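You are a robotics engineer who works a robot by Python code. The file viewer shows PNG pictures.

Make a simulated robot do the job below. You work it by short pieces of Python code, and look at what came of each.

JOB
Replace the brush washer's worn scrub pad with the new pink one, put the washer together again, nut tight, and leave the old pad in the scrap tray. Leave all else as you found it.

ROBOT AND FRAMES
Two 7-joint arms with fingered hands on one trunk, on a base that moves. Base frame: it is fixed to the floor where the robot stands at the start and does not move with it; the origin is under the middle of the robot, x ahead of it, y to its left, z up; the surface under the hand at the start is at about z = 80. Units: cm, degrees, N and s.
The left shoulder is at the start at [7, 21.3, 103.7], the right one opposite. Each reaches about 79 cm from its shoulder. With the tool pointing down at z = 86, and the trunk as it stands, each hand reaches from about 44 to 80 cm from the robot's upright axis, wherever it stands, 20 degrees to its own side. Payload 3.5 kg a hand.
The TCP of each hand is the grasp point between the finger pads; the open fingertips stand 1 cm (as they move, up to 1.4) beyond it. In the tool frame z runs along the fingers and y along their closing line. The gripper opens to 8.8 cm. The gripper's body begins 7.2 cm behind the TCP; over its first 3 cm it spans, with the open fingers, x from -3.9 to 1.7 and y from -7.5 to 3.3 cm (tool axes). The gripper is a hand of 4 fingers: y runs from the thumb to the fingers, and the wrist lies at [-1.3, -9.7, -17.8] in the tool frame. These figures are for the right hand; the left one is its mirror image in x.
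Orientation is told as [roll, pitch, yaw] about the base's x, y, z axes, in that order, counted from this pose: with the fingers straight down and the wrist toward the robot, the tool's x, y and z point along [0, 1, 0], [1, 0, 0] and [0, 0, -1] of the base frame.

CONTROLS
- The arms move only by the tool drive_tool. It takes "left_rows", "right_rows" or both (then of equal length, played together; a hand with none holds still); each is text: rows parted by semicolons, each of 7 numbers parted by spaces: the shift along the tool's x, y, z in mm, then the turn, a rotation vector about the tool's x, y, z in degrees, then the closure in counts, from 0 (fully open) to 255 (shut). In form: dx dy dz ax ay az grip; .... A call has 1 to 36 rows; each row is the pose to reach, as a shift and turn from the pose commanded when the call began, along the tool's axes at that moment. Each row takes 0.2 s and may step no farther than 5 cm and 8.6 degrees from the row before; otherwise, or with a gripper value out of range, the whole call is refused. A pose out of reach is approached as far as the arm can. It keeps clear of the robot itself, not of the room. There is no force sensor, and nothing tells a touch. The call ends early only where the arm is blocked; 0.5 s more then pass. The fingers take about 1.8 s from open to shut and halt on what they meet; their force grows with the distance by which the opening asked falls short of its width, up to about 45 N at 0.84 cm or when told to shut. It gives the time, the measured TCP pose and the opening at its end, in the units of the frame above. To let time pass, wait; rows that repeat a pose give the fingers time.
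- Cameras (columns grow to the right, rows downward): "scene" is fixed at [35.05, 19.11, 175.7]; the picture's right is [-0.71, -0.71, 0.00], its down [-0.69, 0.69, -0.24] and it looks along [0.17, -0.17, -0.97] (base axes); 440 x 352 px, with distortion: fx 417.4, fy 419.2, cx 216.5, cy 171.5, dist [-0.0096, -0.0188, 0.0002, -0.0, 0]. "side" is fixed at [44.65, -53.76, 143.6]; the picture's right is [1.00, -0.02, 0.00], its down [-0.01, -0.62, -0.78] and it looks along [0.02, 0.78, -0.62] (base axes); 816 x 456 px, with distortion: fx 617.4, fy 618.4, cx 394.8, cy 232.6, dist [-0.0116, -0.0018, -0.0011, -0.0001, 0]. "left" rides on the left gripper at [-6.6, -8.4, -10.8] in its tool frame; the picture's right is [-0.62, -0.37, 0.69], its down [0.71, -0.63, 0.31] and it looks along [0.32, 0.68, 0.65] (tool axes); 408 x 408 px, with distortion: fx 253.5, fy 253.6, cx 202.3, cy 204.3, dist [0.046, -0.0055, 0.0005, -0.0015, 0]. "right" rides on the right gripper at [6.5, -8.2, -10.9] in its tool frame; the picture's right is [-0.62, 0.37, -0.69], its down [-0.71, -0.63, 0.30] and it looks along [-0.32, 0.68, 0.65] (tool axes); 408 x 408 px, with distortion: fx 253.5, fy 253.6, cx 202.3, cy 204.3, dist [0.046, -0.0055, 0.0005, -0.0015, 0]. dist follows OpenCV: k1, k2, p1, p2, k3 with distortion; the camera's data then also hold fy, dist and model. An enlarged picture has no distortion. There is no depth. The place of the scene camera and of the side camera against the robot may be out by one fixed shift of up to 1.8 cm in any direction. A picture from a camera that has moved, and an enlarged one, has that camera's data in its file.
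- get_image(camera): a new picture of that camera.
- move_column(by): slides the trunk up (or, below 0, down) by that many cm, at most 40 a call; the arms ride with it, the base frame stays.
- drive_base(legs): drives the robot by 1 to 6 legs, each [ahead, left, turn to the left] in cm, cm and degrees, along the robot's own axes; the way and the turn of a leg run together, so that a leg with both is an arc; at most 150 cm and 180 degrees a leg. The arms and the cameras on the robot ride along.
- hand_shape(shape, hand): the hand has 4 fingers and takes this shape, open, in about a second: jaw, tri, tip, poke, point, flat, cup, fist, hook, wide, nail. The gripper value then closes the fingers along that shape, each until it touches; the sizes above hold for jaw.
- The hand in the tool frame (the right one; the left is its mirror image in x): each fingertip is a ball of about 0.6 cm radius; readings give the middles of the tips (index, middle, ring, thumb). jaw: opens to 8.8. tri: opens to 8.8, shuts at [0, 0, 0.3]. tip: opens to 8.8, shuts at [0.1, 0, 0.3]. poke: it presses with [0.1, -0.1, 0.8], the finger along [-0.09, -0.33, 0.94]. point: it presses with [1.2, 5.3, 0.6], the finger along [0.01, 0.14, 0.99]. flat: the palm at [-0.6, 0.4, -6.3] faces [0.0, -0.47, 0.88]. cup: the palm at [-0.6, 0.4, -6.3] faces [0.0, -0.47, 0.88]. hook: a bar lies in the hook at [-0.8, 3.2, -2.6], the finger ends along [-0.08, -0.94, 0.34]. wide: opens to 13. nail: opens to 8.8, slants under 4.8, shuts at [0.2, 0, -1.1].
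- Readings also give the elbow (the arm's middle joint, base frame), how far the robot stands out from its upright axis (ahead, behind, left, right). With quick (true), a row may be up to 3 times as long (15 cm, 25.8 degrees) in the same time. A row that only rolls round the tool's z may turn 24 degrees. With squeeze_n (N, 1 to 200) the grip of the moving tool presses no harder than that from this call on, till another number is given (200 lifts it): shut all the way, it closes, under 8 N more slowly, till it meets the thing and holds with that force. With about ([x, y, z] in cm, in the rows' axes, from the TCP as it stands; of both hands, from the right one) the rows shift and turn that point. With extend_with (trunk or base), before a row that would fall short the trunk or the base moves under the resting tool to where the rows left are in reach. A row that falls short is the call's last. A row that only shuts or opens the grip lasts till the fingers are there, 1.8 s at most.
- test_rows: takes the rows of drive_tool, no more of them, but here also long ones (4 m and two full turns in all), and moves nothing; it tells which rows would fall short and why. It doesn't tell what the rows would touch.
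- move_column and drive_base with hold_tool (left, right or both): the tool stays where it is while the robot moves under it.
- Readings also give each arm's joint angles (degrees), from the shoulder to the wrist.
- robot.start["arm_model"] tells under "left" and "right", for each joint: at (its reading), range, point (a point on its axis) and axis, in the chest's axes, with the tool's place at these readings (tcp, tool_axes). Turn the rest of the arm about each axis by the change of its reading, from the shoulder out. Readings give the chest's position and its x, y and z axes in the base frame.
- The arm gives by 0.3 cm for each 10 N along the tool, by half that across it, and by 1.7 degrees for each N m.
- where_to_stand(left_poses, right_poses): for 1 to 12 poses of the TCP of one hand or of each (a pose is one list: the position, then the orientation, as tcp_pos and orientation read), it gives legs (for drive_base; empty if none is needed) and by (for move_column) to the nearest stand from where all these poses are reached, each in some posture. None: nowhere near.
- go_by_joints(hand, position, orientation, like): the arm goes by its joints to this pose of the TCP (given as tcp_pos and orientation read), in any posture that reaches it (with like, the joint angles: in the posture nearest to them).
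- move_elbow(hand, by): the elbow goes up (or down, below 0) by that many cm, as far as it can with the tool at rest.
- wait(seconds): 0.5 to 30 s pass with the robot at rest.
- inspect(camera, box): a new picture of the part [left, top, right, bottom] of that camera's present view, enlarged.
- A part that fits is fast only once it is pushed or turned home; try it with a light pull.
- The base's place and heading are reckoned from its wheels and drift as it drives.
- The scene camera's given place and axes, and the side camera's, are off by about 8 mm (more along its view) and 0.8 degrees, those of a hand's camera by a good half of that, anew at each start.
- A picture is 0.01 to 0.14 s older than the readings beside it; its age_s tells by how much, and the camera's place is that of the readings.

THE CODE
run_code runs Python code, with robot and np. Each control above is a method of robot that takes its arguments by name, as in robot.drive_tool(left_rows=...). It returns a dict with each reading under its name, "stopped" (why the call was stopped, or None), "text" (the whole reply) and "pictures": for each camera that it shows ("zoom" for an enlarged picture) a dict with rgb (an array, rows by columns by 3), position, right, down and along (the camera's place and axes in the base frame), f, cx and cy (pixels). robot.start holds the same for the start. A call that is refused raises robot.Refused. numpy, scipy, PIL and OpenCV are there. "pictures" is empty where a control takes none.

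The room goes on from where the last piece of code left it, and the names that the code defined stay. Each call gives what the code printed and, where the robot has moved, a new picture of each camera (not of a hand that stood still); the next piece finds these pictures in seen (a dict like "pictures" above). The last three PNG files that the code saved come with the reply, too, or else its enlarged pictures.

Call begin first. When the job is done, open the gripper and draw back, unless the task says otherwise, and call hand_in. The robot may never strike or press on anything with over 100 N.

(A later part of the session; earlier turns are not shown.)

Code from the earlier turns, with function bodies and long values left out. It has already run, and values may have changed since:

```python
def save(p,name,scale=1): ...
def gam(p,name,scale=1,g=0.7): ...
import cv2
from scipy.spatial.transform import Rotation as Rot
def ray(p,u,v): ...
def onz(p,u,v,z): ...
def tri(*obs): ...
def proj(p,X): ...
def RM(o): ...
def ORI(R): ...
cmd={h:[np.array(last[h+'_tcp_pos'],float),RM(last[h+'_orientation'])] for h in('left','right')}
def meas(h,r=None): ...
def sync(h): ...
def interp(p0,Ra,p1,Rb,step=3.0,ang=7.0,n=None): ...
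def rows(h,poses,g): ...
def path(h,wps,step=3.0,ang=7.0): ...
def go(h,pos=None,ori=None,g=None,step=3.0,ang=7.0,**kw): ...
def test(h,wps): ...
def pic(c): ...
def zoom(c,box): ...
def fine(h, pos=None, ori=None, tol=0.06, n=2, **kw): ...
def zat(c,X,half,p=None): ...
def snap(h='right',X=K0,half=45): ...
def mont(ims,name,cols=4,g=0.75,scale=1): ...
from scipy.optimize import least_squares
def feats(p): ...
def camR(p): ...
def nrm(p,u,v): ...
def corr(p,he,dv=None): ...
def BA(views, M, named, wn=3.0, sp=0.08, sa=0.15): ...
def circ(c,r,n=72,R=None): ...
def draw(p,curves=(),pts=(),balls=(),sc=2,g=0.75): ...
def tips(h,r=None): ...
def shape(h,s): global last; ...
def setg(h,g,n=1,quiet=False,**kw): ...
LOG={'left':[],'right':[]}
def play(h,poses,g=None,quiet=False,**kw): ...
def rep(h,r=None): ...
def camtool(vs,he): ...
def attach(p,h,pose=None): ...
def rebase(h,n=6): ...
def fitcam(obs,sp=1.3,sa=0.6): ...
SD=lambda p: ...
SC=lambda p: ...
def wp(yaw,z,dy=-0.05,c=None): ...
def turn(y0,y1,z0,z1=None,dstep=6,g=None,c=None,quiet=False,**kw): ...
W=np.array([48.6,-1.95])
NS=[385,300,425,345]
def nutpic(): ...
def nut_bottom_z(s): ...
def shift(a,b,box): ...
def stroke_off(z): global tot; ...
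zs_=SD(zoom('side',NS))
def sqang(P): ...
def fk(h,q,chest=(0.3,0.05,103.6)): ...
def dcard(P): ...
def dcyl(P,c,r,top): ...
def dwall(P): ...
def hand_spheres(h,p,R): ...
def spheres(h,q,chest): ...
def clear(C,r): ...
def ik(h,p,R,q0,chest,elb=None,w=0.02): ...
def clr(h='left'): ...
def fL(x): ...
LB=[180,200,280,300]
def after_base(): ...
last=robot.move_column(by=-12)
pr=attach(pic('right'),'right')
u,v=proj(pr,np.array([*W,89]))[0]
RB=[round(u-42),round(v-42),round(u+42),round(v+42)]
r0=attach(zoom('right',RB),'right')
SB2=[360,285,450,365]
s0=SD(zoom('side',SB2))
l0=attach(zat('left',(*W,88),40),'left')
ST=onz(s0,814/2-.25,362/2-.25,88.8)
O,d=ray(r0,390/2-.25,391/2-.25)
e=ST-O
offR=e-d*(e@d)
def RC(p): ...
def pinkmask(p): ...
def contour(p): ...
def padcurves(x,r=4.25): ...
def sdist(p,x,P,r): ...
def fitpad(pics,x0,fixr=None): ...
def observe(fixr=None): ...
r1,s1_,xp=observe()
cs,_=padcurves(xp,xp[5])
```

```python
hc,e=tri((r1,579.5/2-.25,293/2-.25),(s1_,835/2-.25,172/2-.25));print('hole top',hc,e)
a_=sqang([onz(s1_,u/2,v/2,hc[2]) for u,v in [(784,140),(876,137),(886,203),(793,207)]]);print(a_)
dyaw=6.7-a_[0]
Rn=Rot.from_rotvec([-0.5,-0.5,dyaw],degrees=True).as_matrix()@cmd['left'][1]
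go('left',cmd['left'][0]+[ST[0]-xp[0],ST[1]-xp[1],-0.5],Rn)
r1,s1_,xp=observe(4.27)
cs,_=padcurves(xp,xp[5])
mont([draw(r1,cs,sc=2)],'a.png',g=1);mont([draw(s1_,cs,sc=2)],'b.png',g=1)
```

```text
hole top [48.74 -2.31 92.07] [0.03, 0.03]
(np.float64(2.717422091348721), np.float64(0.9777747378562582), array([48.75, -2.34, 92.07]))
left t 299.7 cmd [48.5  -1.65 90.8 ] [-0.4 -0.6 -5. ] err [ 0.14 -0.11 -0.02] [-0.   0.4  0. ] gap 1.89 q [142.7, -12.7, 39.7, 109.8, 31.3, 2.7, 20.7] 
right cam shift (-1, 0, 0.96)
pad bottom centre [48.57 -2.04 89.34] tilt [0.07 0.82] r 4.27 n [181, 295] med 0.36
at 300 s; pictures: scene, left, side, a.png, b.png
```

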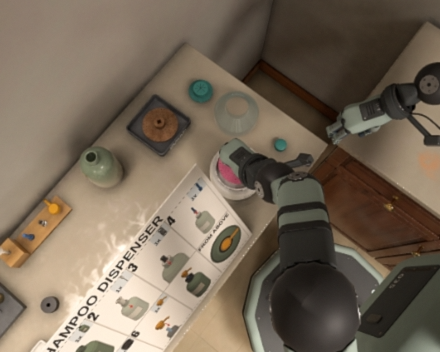

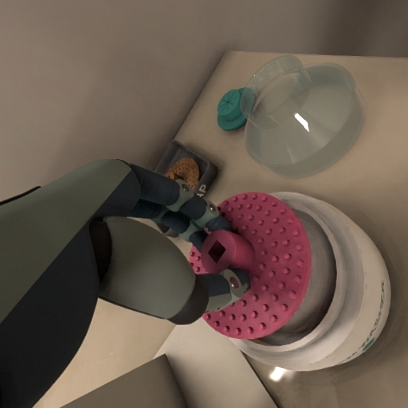

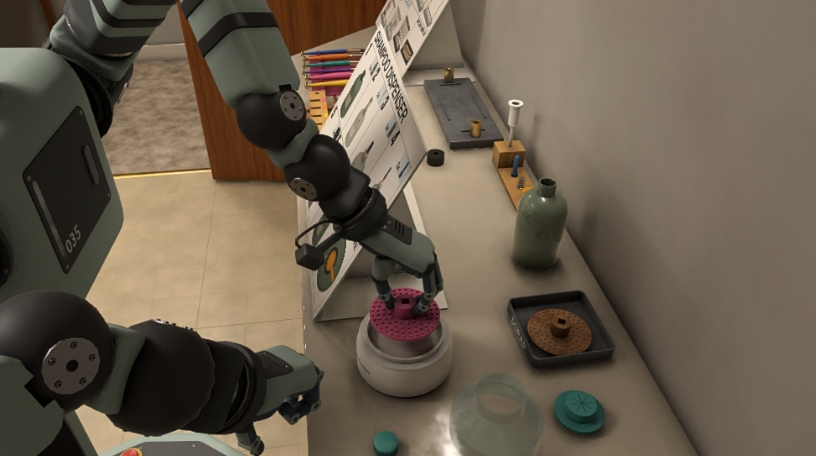

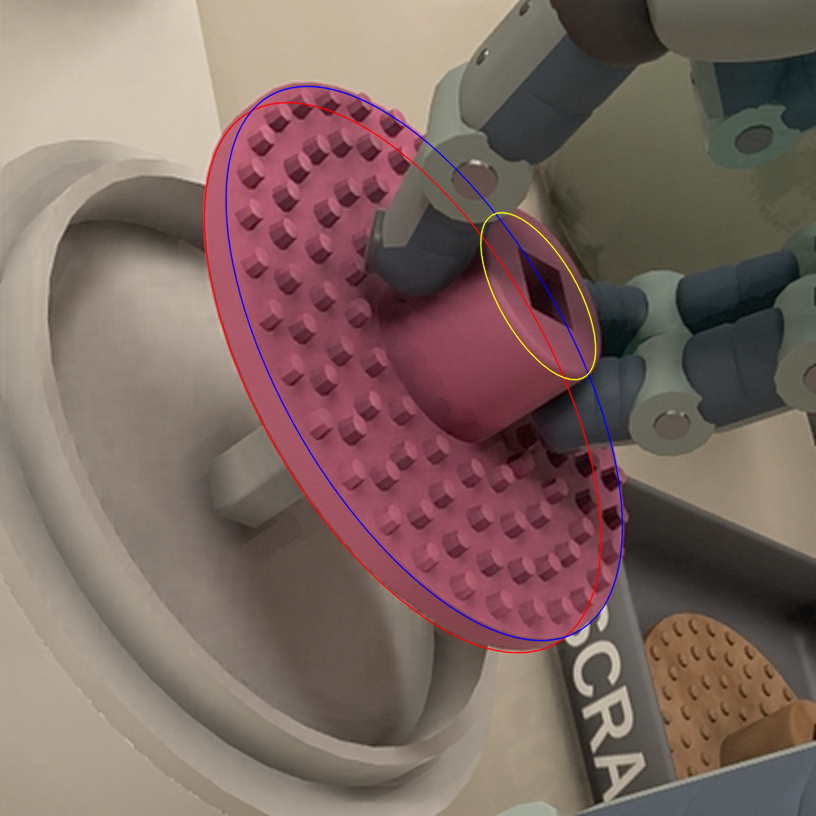

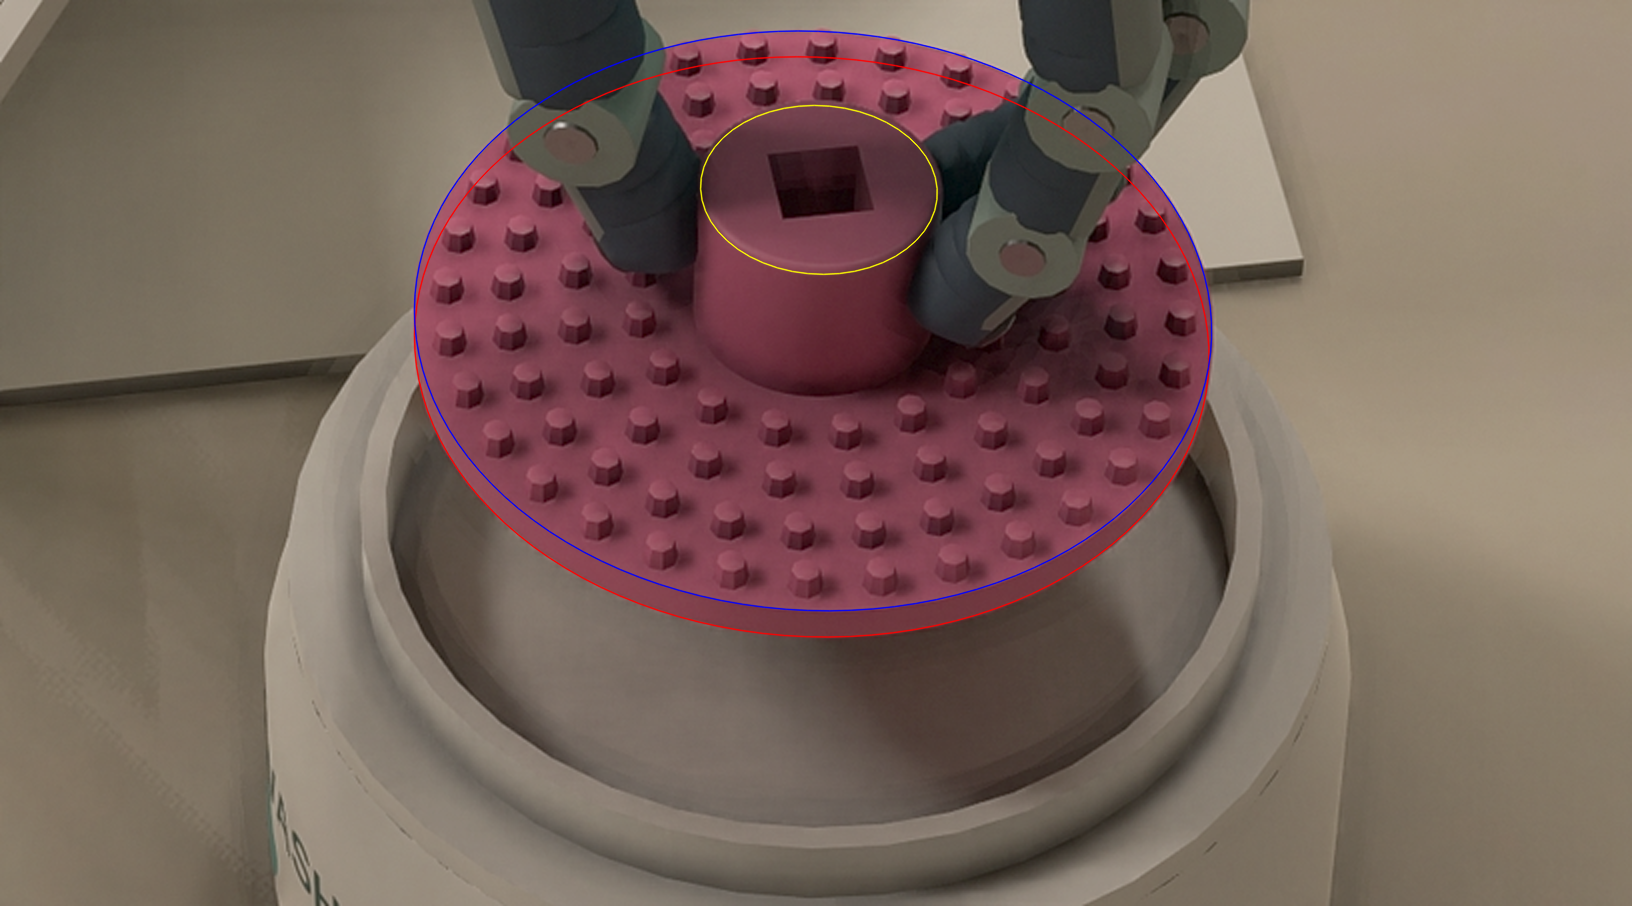

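```python
print(sqang([onz(s1_,u/2,v/2,91.62) for u,v in [(767,153),(858,146),(874,210),(782,218)]]))
for zt_ in (88.95,88.4,87.75):
    go('left',cmd['left'][0]+[0.8*(ST[0]-xp[0]),0.8*(ST[1]-xp[1]),zt_-xp[2]],step=0.25)
    r1,s1_,xp=observe(4.27)
    if abs(xp[2]-zt_)>0.2 or np.hypot(*xp[3:5])>3: print('blocked?');break
cs,_=padcurves(xp,xp[5])
mont([draw(r1,cs,sc=2),draw(zoom('left',LB),sc=2)],'a.png',g=1);mont([draw(s1_,cs,sc=2)],'b.png',g=1)
```

```text
(np.float64(6.48283816486952), np.float64(0.9706801888331759), array([48.62, -2.04, 91.62]))
left t 300.5 cmd [48.54 -1.58 90.41] [-0.4 -0.6 -5. ] err [ 0.09 -0.04  0.08] [-0.   0.4 -0.1] gap 1.89 q [141.1, -11.8, 40.7, 109.9, 33.1, 3.8, 19.9] 
right cam shift (0, 1, 0.96)
pad bottom centre [48.51 -1.91 88.91] tilt [0.19 0.87] r 4.27 n [181, 295] med 0.41
left t 301.3 cmd [48.62 -1.61 89.9 ] [-0.4 -0.6 -5. ] err [-0.03  0.   -0.03] [-0.   0.4 -0.1] gap 1.89 q [140.3, -12.0, 40.2, 109.8, 32.9, 4.7, 20.0] 
right cam shift (1, 2, 0.96)
pad bottom centre [48.59 -1.86 88.38] tilt [0.02 0.82] r 4.278 n [180, 293] med 0.45
left t 302.4 cmd [48.63 -1.69 89.27] [-0.4 -0.6 -5. ] err [-0.03 -0.11 -0.08] [-0.   0.4 -0.1] gap 1.89 q [139.2, -12.7, 39.9, 109.4, 32.9, 5.4, 20.2] 
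right cam shift (3, 4, 0.97)
pad bottom centre [48.61 -1.93 87.66] tilt [0.1  0.95] r 4.281 n [179, 292] med 0.45
at 302 s; pictures: scene, left, side, a.png, b.png
```

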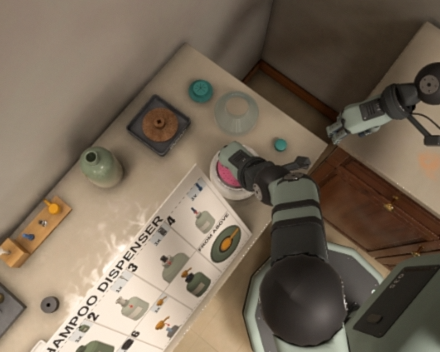

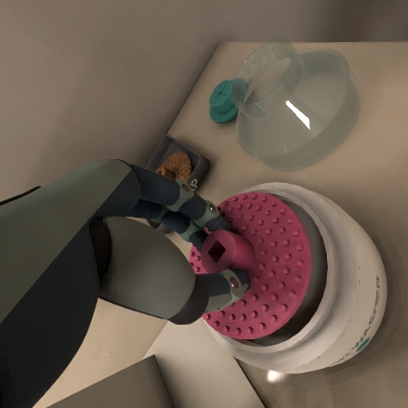

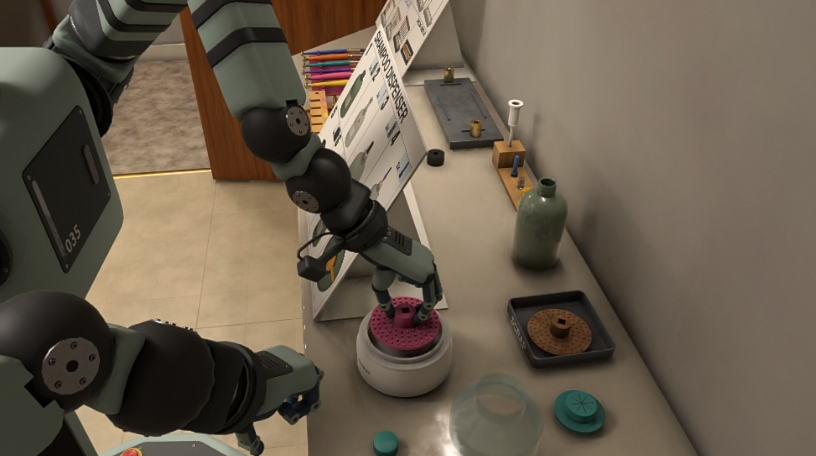

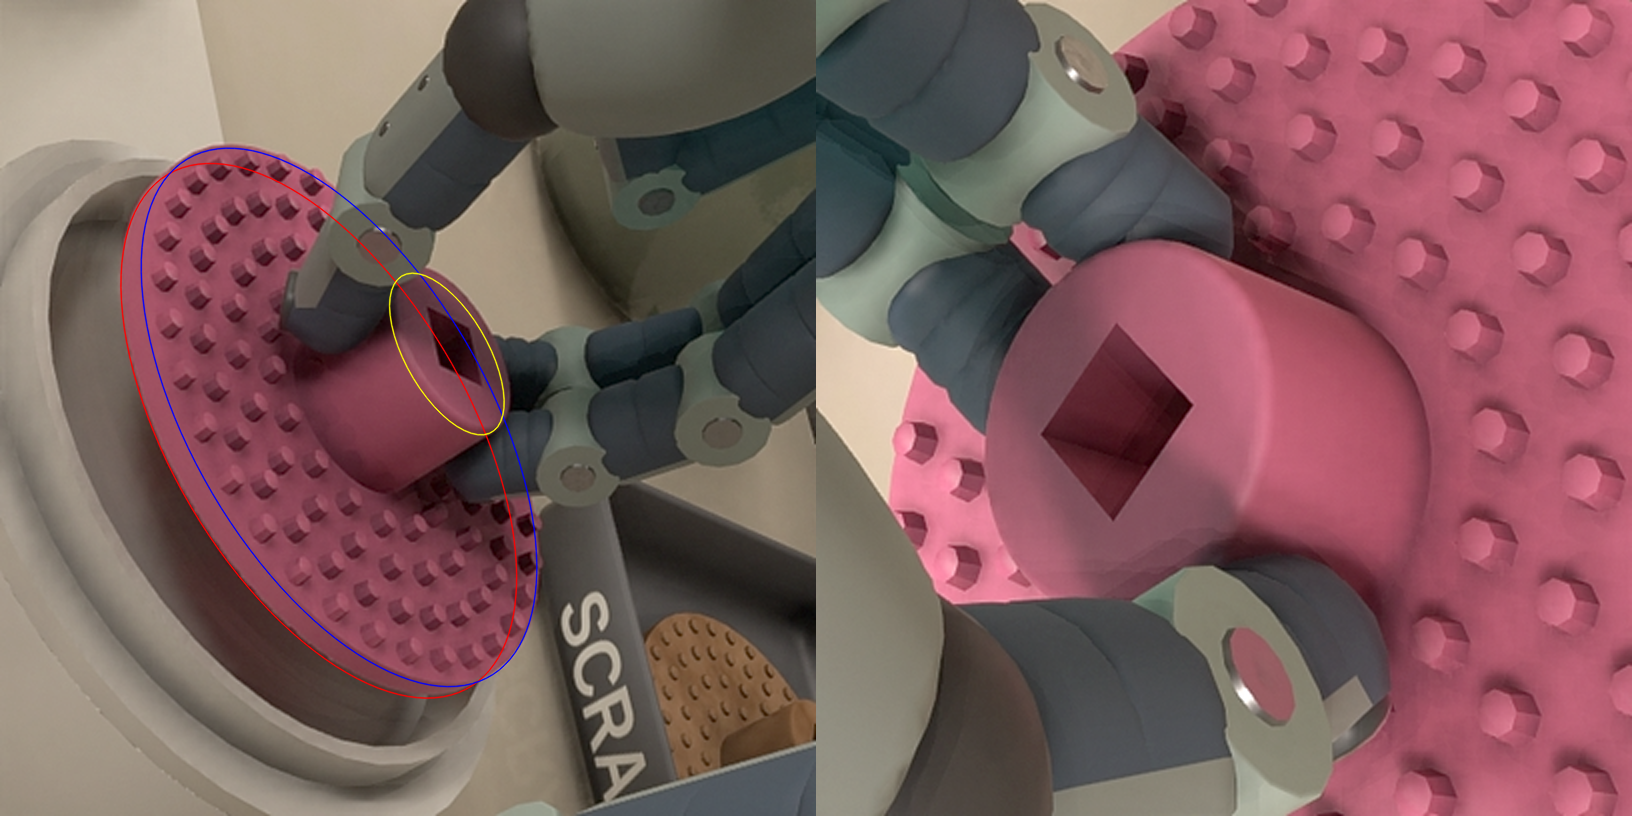

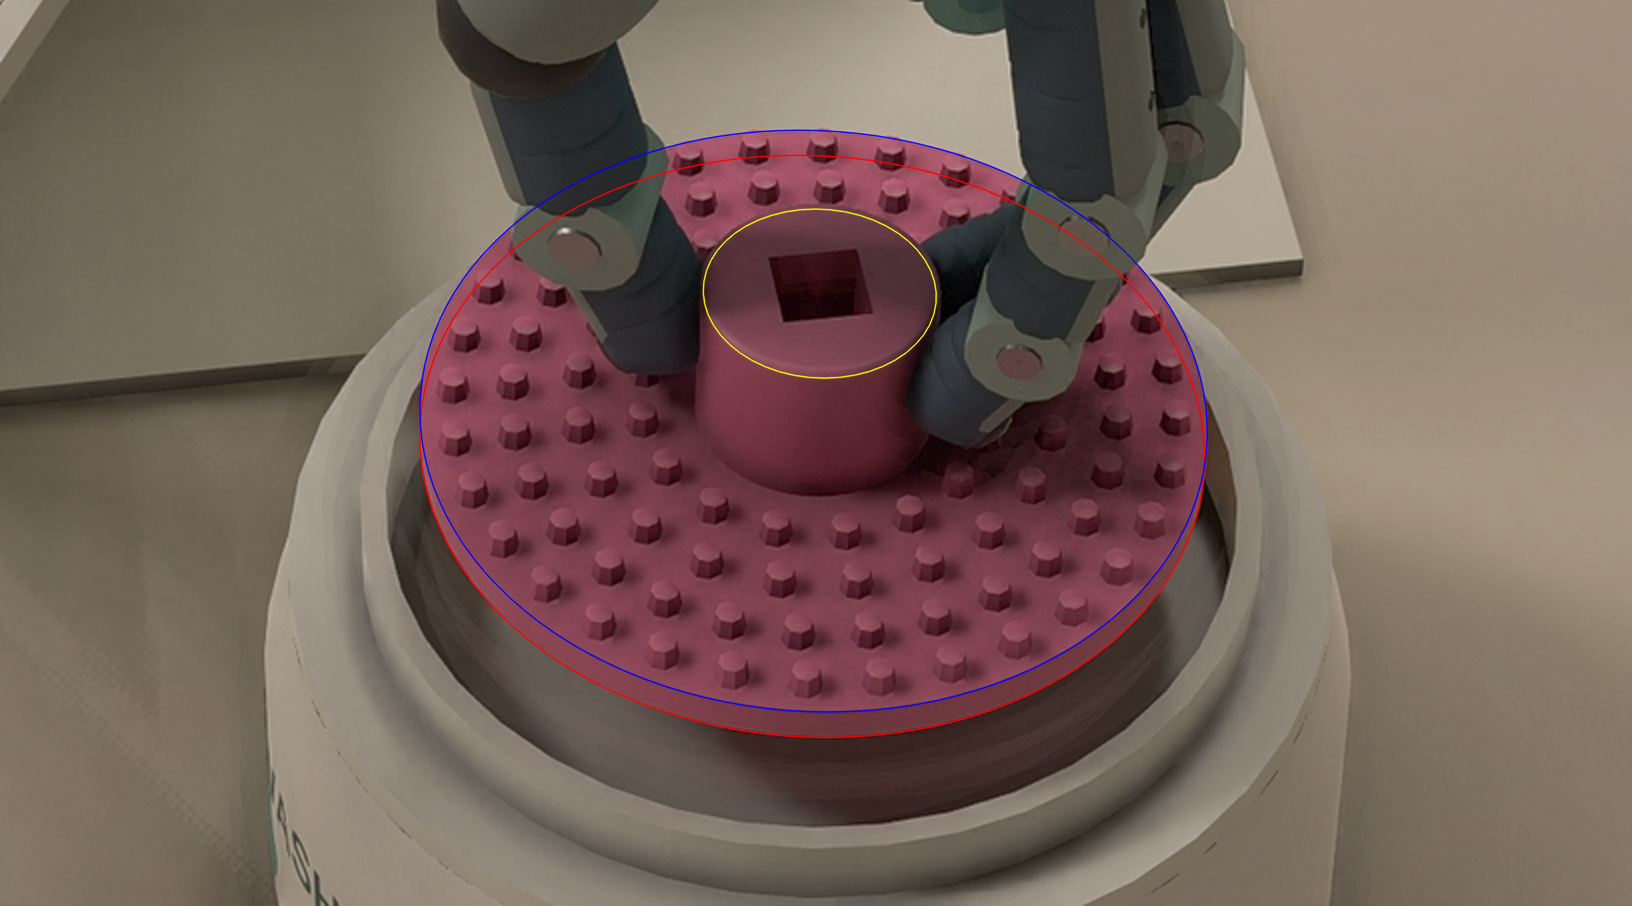

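```python
for zt_ in (87.25,86.6,86.0):
    go('left',cmd['left'][0]+[0.5*(ST[0]-xp[0]),0.5*(ST[1]-xp[1]),zt_-xp[2]],step=0.22)
    r1,s1_,xp=observe(4.27)
    if abs(xp[2]-zt_)>0.2 or np.hypot(*xp[3:5])>3: print('blocked?');break
cs,_=padcurves(xp,xp[5])
mont([draw(r1,cs,sc=2),draw(zoom('left',LB),sc=2)],'a.png',g=1);mont([draw(s1_,cs,sc=2)],'b.png',g=1)
```

```text
left t 303.2 cmd [48.63 -1.7  88.86] [-0.4 -0.6 -5. ] err [-0.03  0.01 -0.23] [-0.   0.4 -0.1] gap 1.89 q [136.7, -10.6, 42.4, 109.1, 36.7, 6.7, 18.7] 
right cam shift (3, 2, 0.98)
pad bottom centre [48.58 -2.03 87.19] tilt [0.22 1.  ] r 4.27 n [184, 294] med 0.47
left t 304.0 cmd [48.64 -1.66 88.27] [-0.4 -0.6 -5. ] err [ 0.06 -0.    0.  ] [-0.   0.4 -0.1] gap 1.89 q [135.9, -10.9, 42.0, 109.0, 36.5, 7.5, 18.8] 
right cam shift (0, 1, 0.98)
pad bottom centre [48.63 -1.93 86.65] tilt [1.34 0.74] r 4.291 n [191, 301] med 0.52
left t 304.8 cmd [48.63 -1.67 87.62] [-0.4 -0.6 -5. ] err [-0.02 -0.11 -0.1 ] [-0.   0.4 -0.1] gap 1.88 q [135.2, -11.3, 41.7, 109.0, 36.5, 8.2, 19.1] 
right cam shift (-1, -1, 0.98)
pad bottom centre [48.6  -1.93 86.22] tilt [-0.68  1.27] r 4.27 n [159, 277] med 1.12
blocked?
at 305 s; pictures: scene, left, side, a.png, b.png
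```

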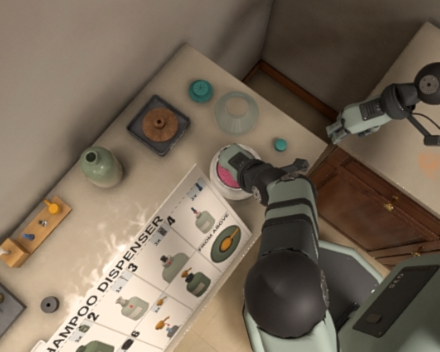

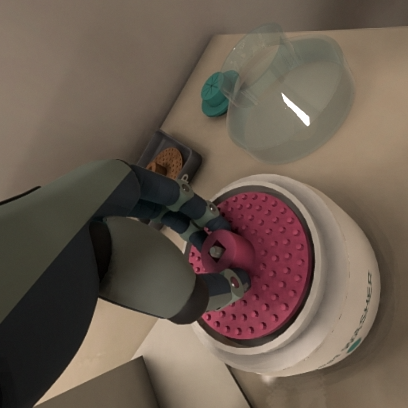

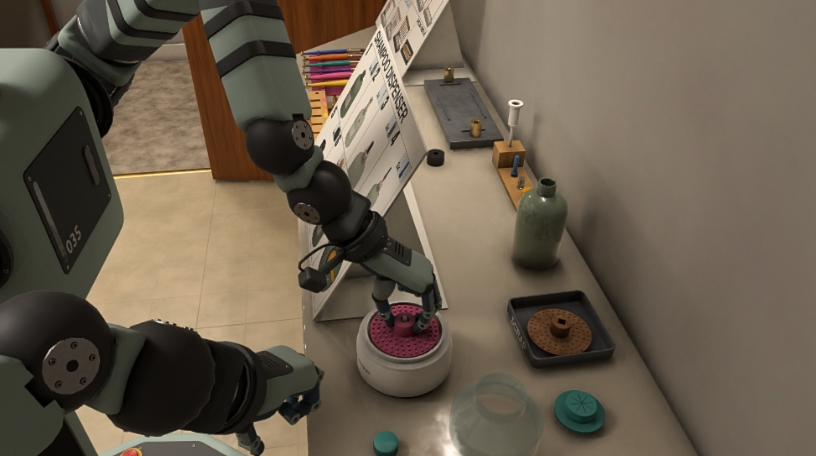

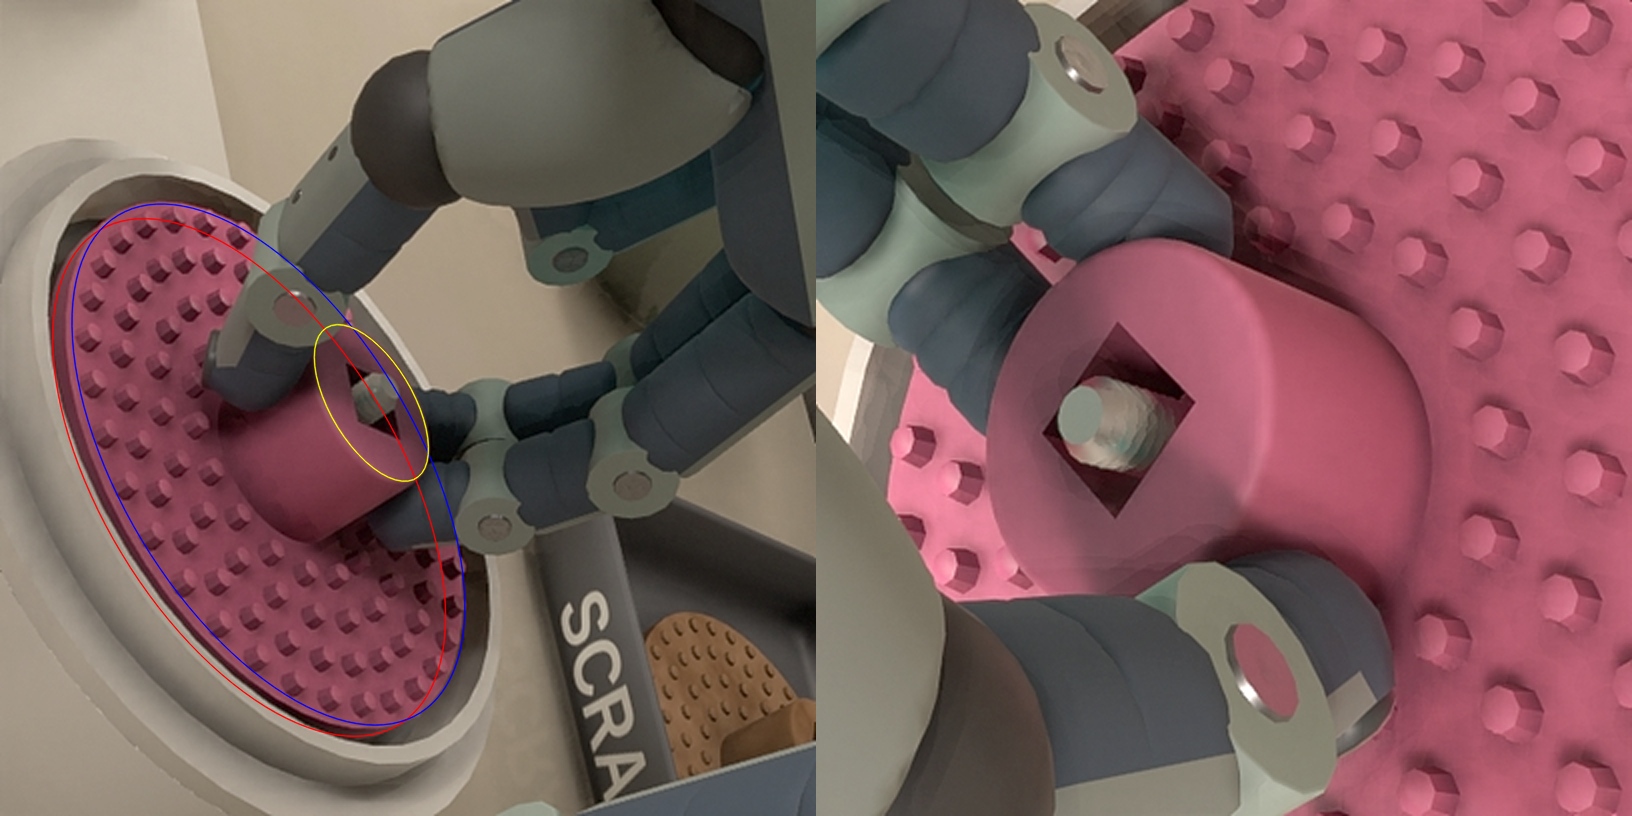

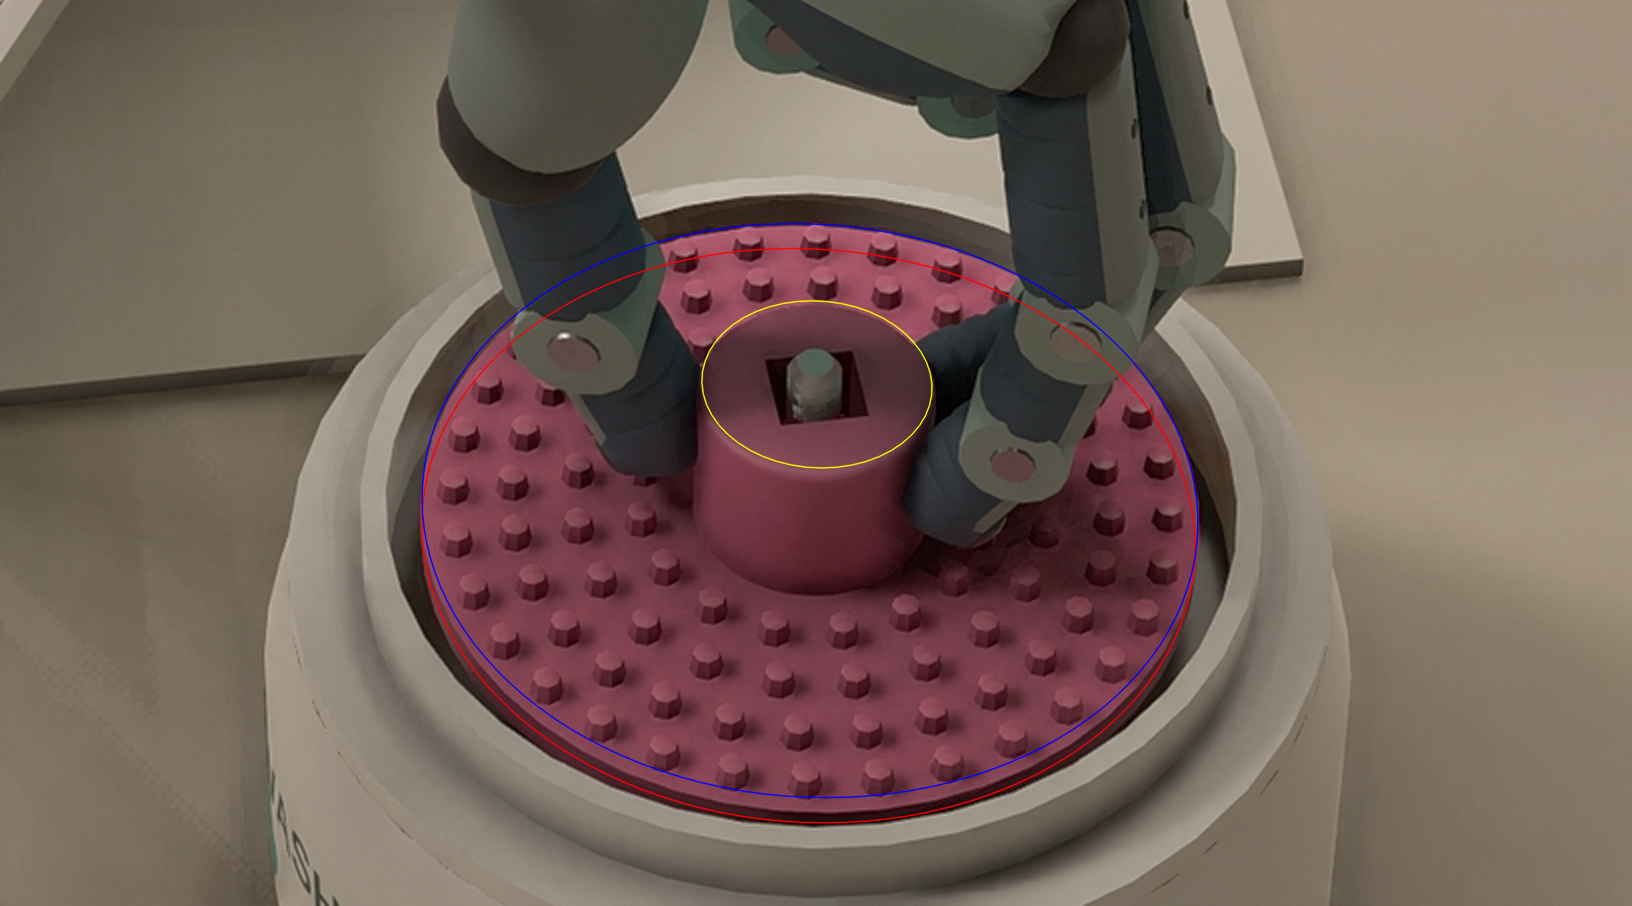

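```python
go('left',cmd['left'][0]+[0,0,-0.55],step=0.2)
sa=SD(zoom('side',NS))
setg('left',135,n=2)
sb=SD(zoom('side',NS))
go('left',cmd['left'][0]+[0,0,4],step=1)
go('left',(47,-2,103),step=2.5);clr()
sc_n=SD(zoom('side',NS))
mont([s['rgb'][:,204:612] for s in (zs_,sa,sb,sc_n)],'a.png')
gam(zoom('side',SB2),'b.png',1.6)
```

```text
left t 305.7 cmd [48.63 -1.67 87.07] [-0.4 -0.6 -5. ] err [ 0.13 -0.    0.03] [-0.   0.4 -0.1] gap 1.87 q [134.5, -11.6, 41.3, 108.6, 36.3, 8.7, 19.0] 
135 gap 4.13 [[-0.79, 2.68, 0.33], [0.78, 2.69, 0.41], [2.09, -0.57, -4.68], [0.14, -2.79, 0.3]] [48.79, -1.69, 87.07] [-0.5, -0.2, -5.1]
left t 308.7 cmd [48.63 -1.67 91.07] [-0.4 -0.6 -5. ] err [ 0.03 -0.03 -0.03] [-0.   0.4 -0.1] gap 4.13 q [140.0, -9.2, 43.7, 109.4, 36.9, 3.4, 17.9] 
left t 310.2 cmd [ 47.  -2. 103.] [-0.4 -0.6 -5. ] err [ 0.   -0.2  -0.02] [-0.   0.4 -0.2] gap 4.13 q [155.5, -3.3, 50.3, 107.6, 39.5, -14.8, 14.3] 
clear card/bottle/tube/wall [ 6.6 26.3 49.  28.3] elbow [20.66, 17.85, 135.89] chest [0.2, 0.15, 109.59]
at 310 s; pictures: scene, left, side, a.png, b.png
```

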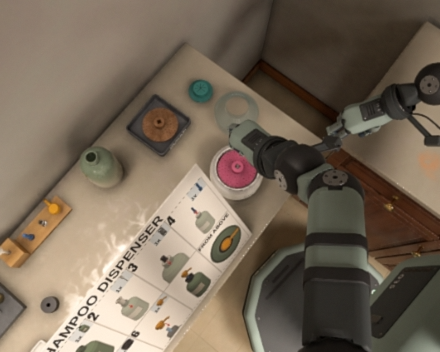

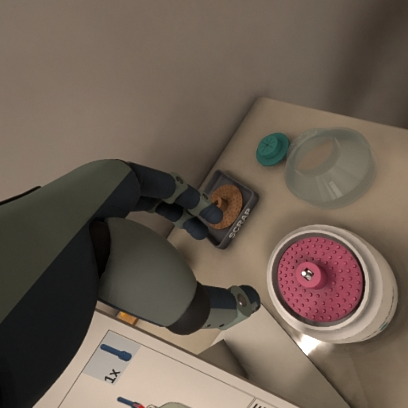

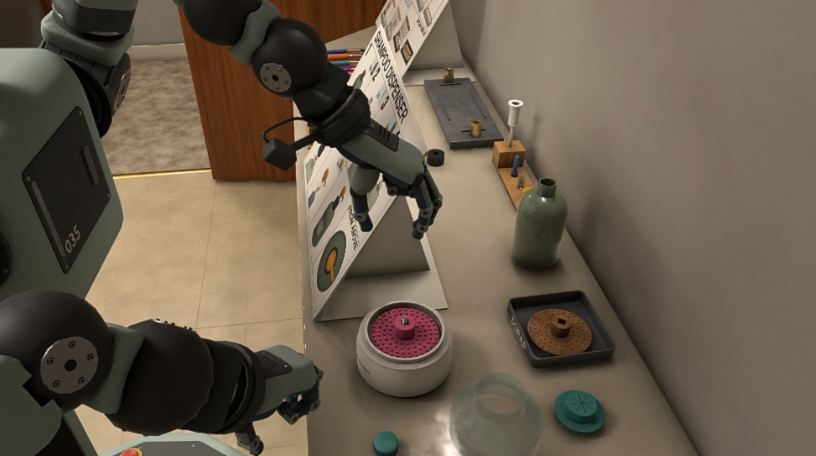

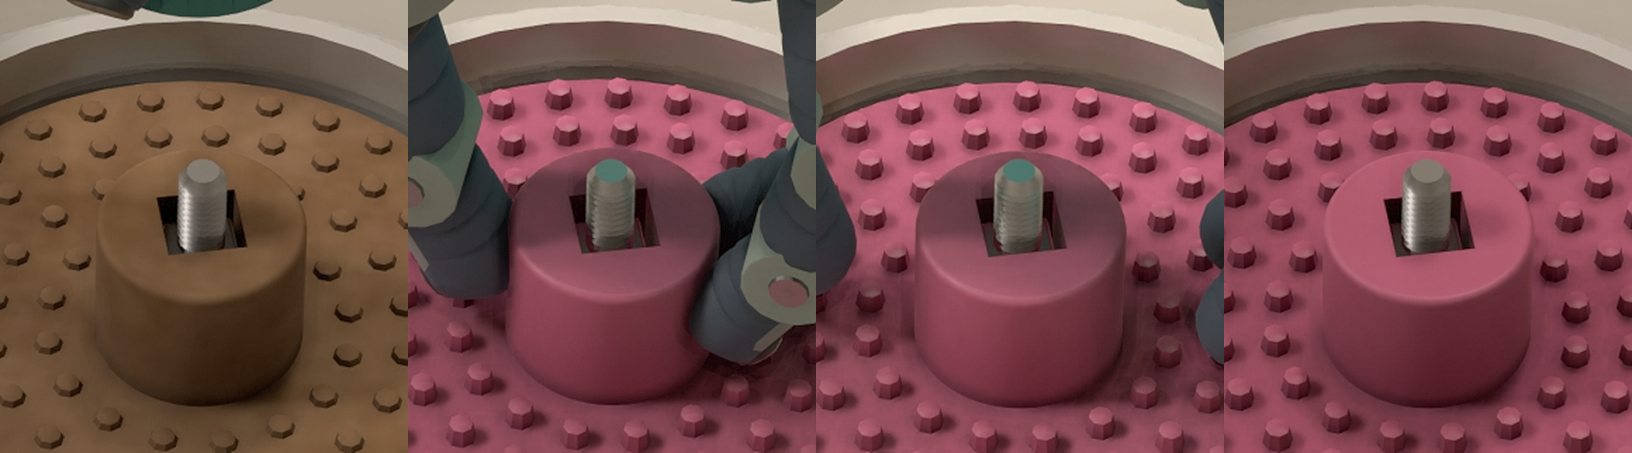

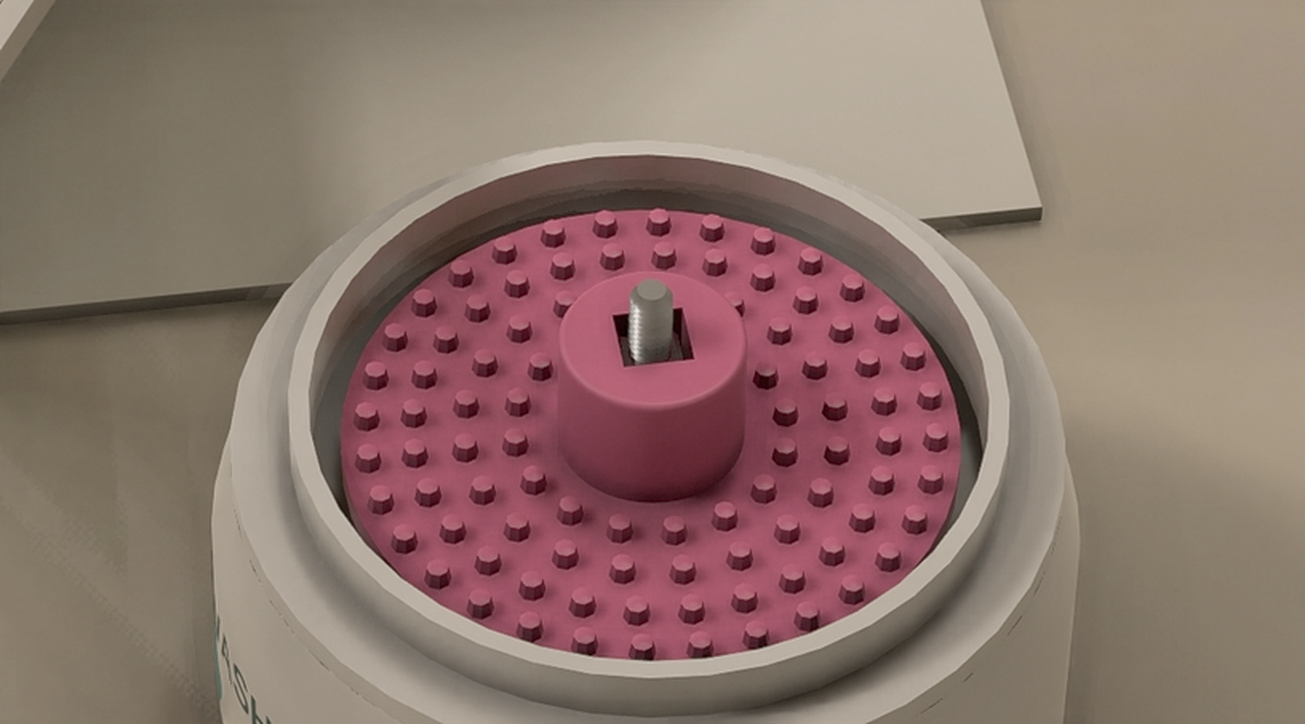

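```python
wps=[((41,2,108),(0,0,-15)),((36,14,106),(0,0,-40)),((34,21,99),(0,0,-55))]
test('left',wps)
play('left',path('left',wps,step=2.5));clr()
go('right',(42,-17,92),(0,0,55))
go('right',(46,-14.3,85),(0,0,55),step=2)
def nutcurves(c,R=None):
    c=np.array(c,float);n=np.array([0,0,1.]) if R is None else R[:,2]
    return [circ(c,1.4,72,R),circ(c+1.4*n,1.4,72,R)]
zr=attach(zoom('right',[100,205,220,325]),'right')
mont([draw(zr,nutcurves((46,-14.5,80)),sc=2)],'a.png',g=1)
```

```text
every row is in reach
left fingertips at the last pose, as now bent (base frame): [[34.9, 18.2, 98.6], [36.2, 19.2, 98.6], [35.4, 22.6, 103.7], [32.4, 23.2, 98.7]]
left t 313.6 cmd [34. 21. 99.] [  0.   0. -55.] err [-0.09 -0.02 -0.09] [-0.3  0.3 -0. ] gap 4.13 q [152.4, 77.8, 57.7, 141.1, 59.8, -22.5, -69.8] 
clear card/bottle/tube/wall [ 7.5 28.8 39.8 39.4] elbow [11.65, 50.18, 116.68] chest [0.08, 0.25, 109.66]
right t 315.3 cmd [ 42. -17.  92.] [ 0.  0. 55.] err [ 0.23 -0.04 -0.31] [ 0.3  0.1 -0.3] gap 4.17 q [132.5, 62.2, 50.3, 127.7, 40.7, -7.8, -76.6] 
right t 316.8 cmd [ 46.  -14.3  85. ] [ 0.  0. 55.] err [ 0.23  0.2  -0.26] [ 0.3  0.2 -0.3] gap 4.17 q [116.3, 51.9, 50.2, 117.8, 29.6, -0.3, -80.7]
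at 317 s; pictures: scene, right, left, side, a.png
```

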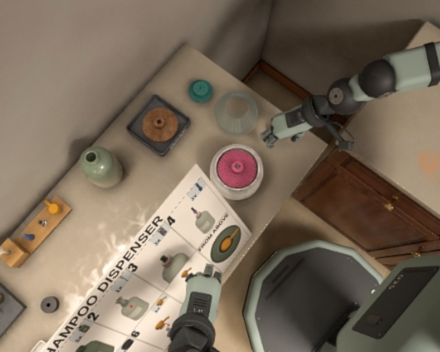

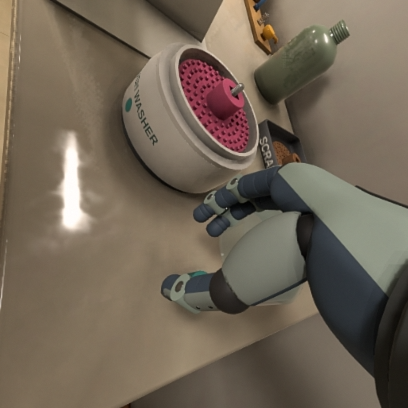

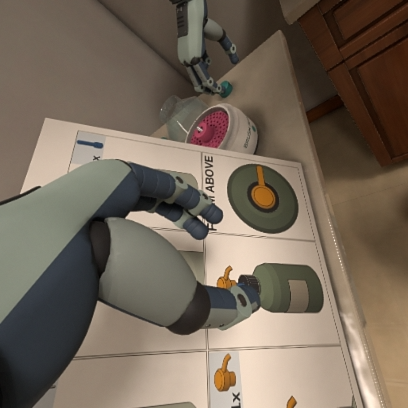

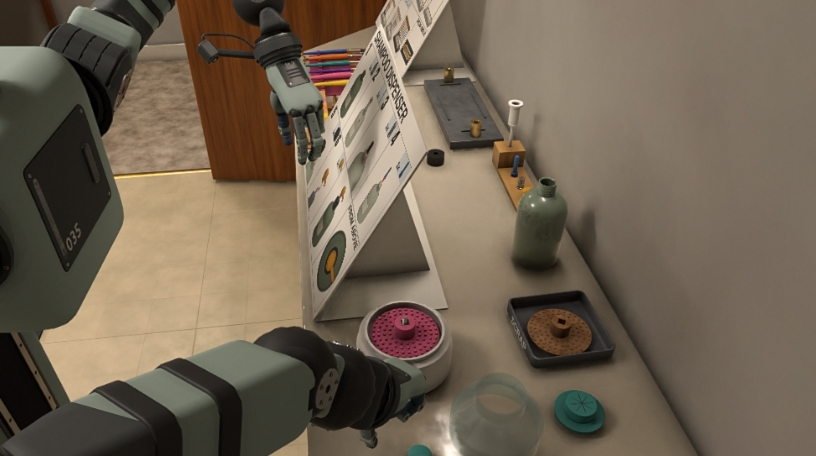

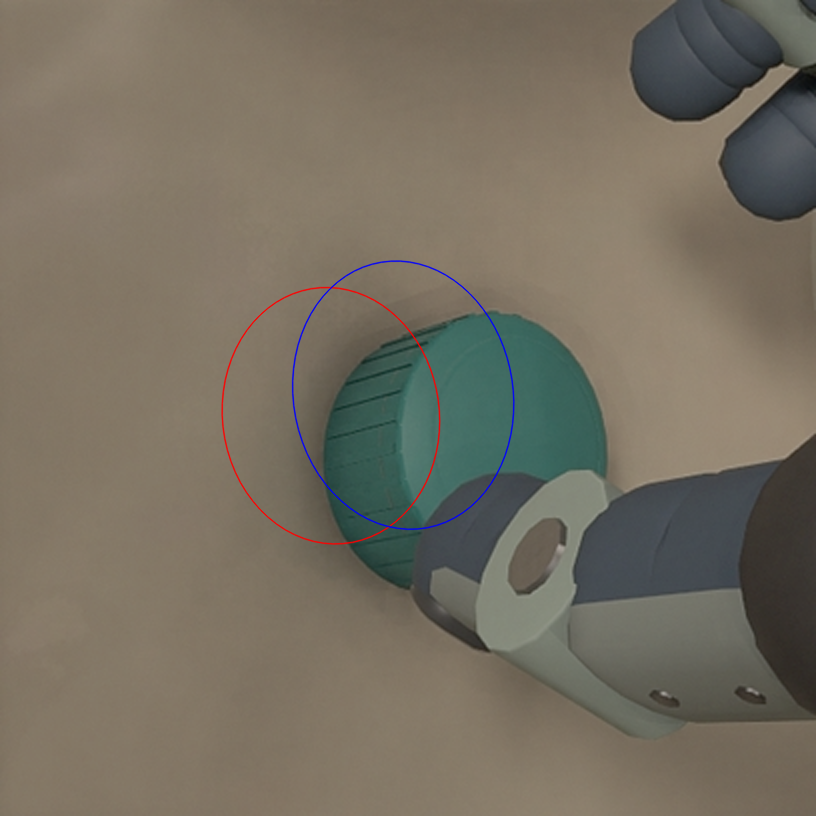

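```python
pa=pic('right');pb=pic('side');pc=zoom('left',[170,30,290,150]);pd=zoom('scene',[220,90,340,186])
last=robot.wait(seconds=1)
pa2=pic('right');pb2=pic('side');pc2=zoom('left',[170,30,290,150])
mont([pa,pc,pd,pa2,pc2],'a.png',cols=3,scale=1.2);mont([pb['rgb'][280:,250:650],pb2['rgb'][280:,250:650]],'b.png',scale=2)
rep('right')
```

```text
right t 318.3 cmd [ 46.  -14.3  85. ] [ 0.  0. 55.] err [ 0.23  0.19 -0.22] [ 0.3  0.2 -0.3] gap 4.17 q [116.3, 51.9, 50.2, 117.9, 29.6, -0.3, -80.7]
at 318 s; pictures: scene, side, a.png, b.png
```

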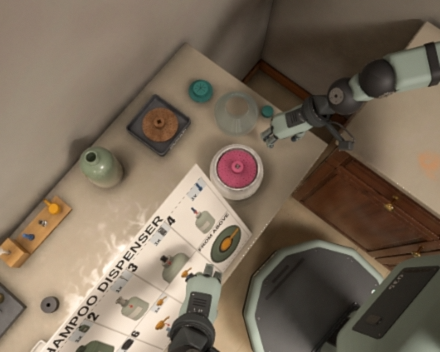

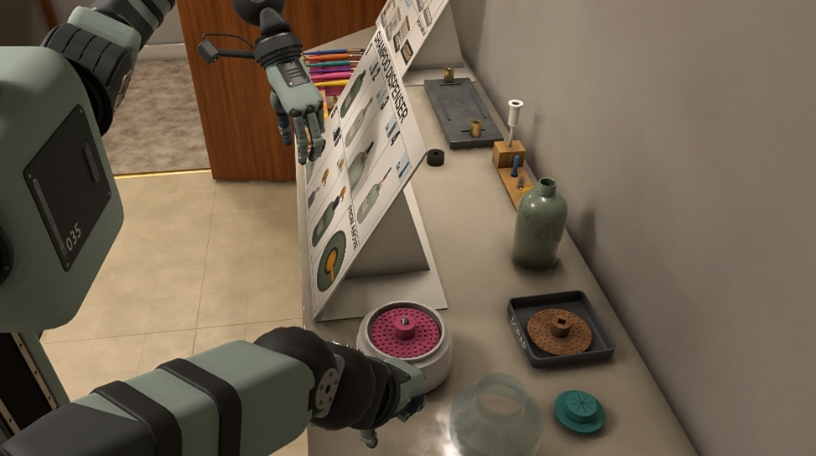

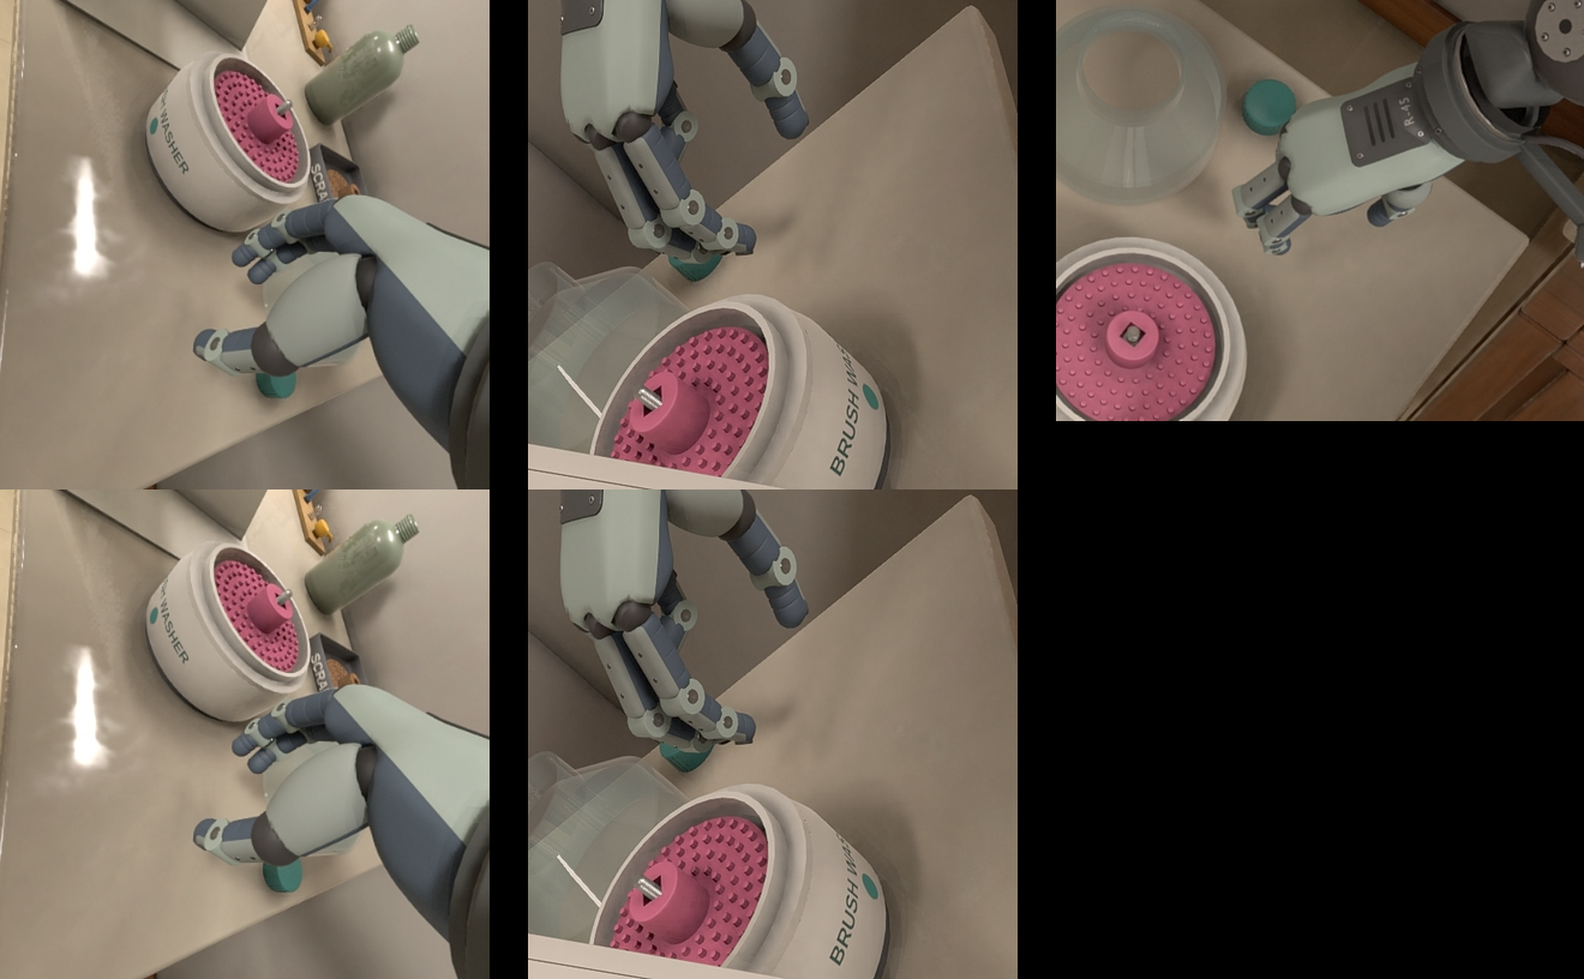

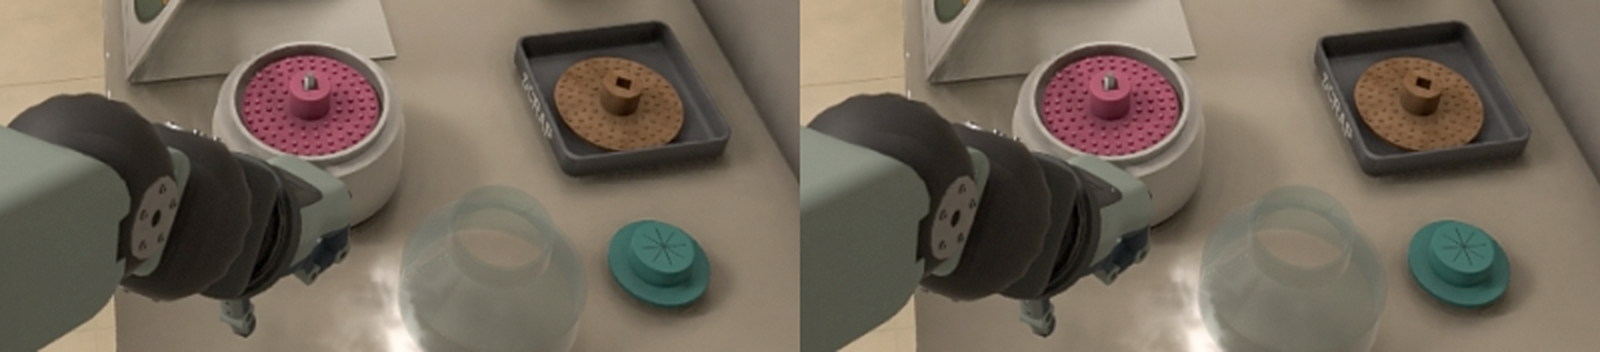

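```python
SCB=[240,90,300,138]
a=SC(zoom('scene',SCB));last=robot.wait(seconds=1.5);b=SC(zoom('scene',SCB))
def greenc(p):
    x=p['rgb'].astype(float);m=((x[...,1]-x[...,0])/(x[...,1]+x[...,0]+5)>0.15).astype(np.uint8)
    n,lab,st,ce=cv2.connectedComponentsWithStats(m);i=1+st[1:,4].argmax();return ce[i],st[i,4]
print(greenc(a),greenc(b));NP=onz(b,*greenc(b)[0],80.75);print(NP)
zr=attach(zat('right',NP,50),'right')
mont([draw(b,nutcurves((*NP[:2],80)),sc=2),draw(zr,nutcurves((*NP[:2],80)),sc=2)],'a.png',g=1)
```

```text
(array([199.96, 156.93]), np.int32(6224)) (array([200.05, 157.04]), np.int32(6239))
[ 54.24 -18.49  80.75]
at 320 s; pictures: scene, side, a.png
```

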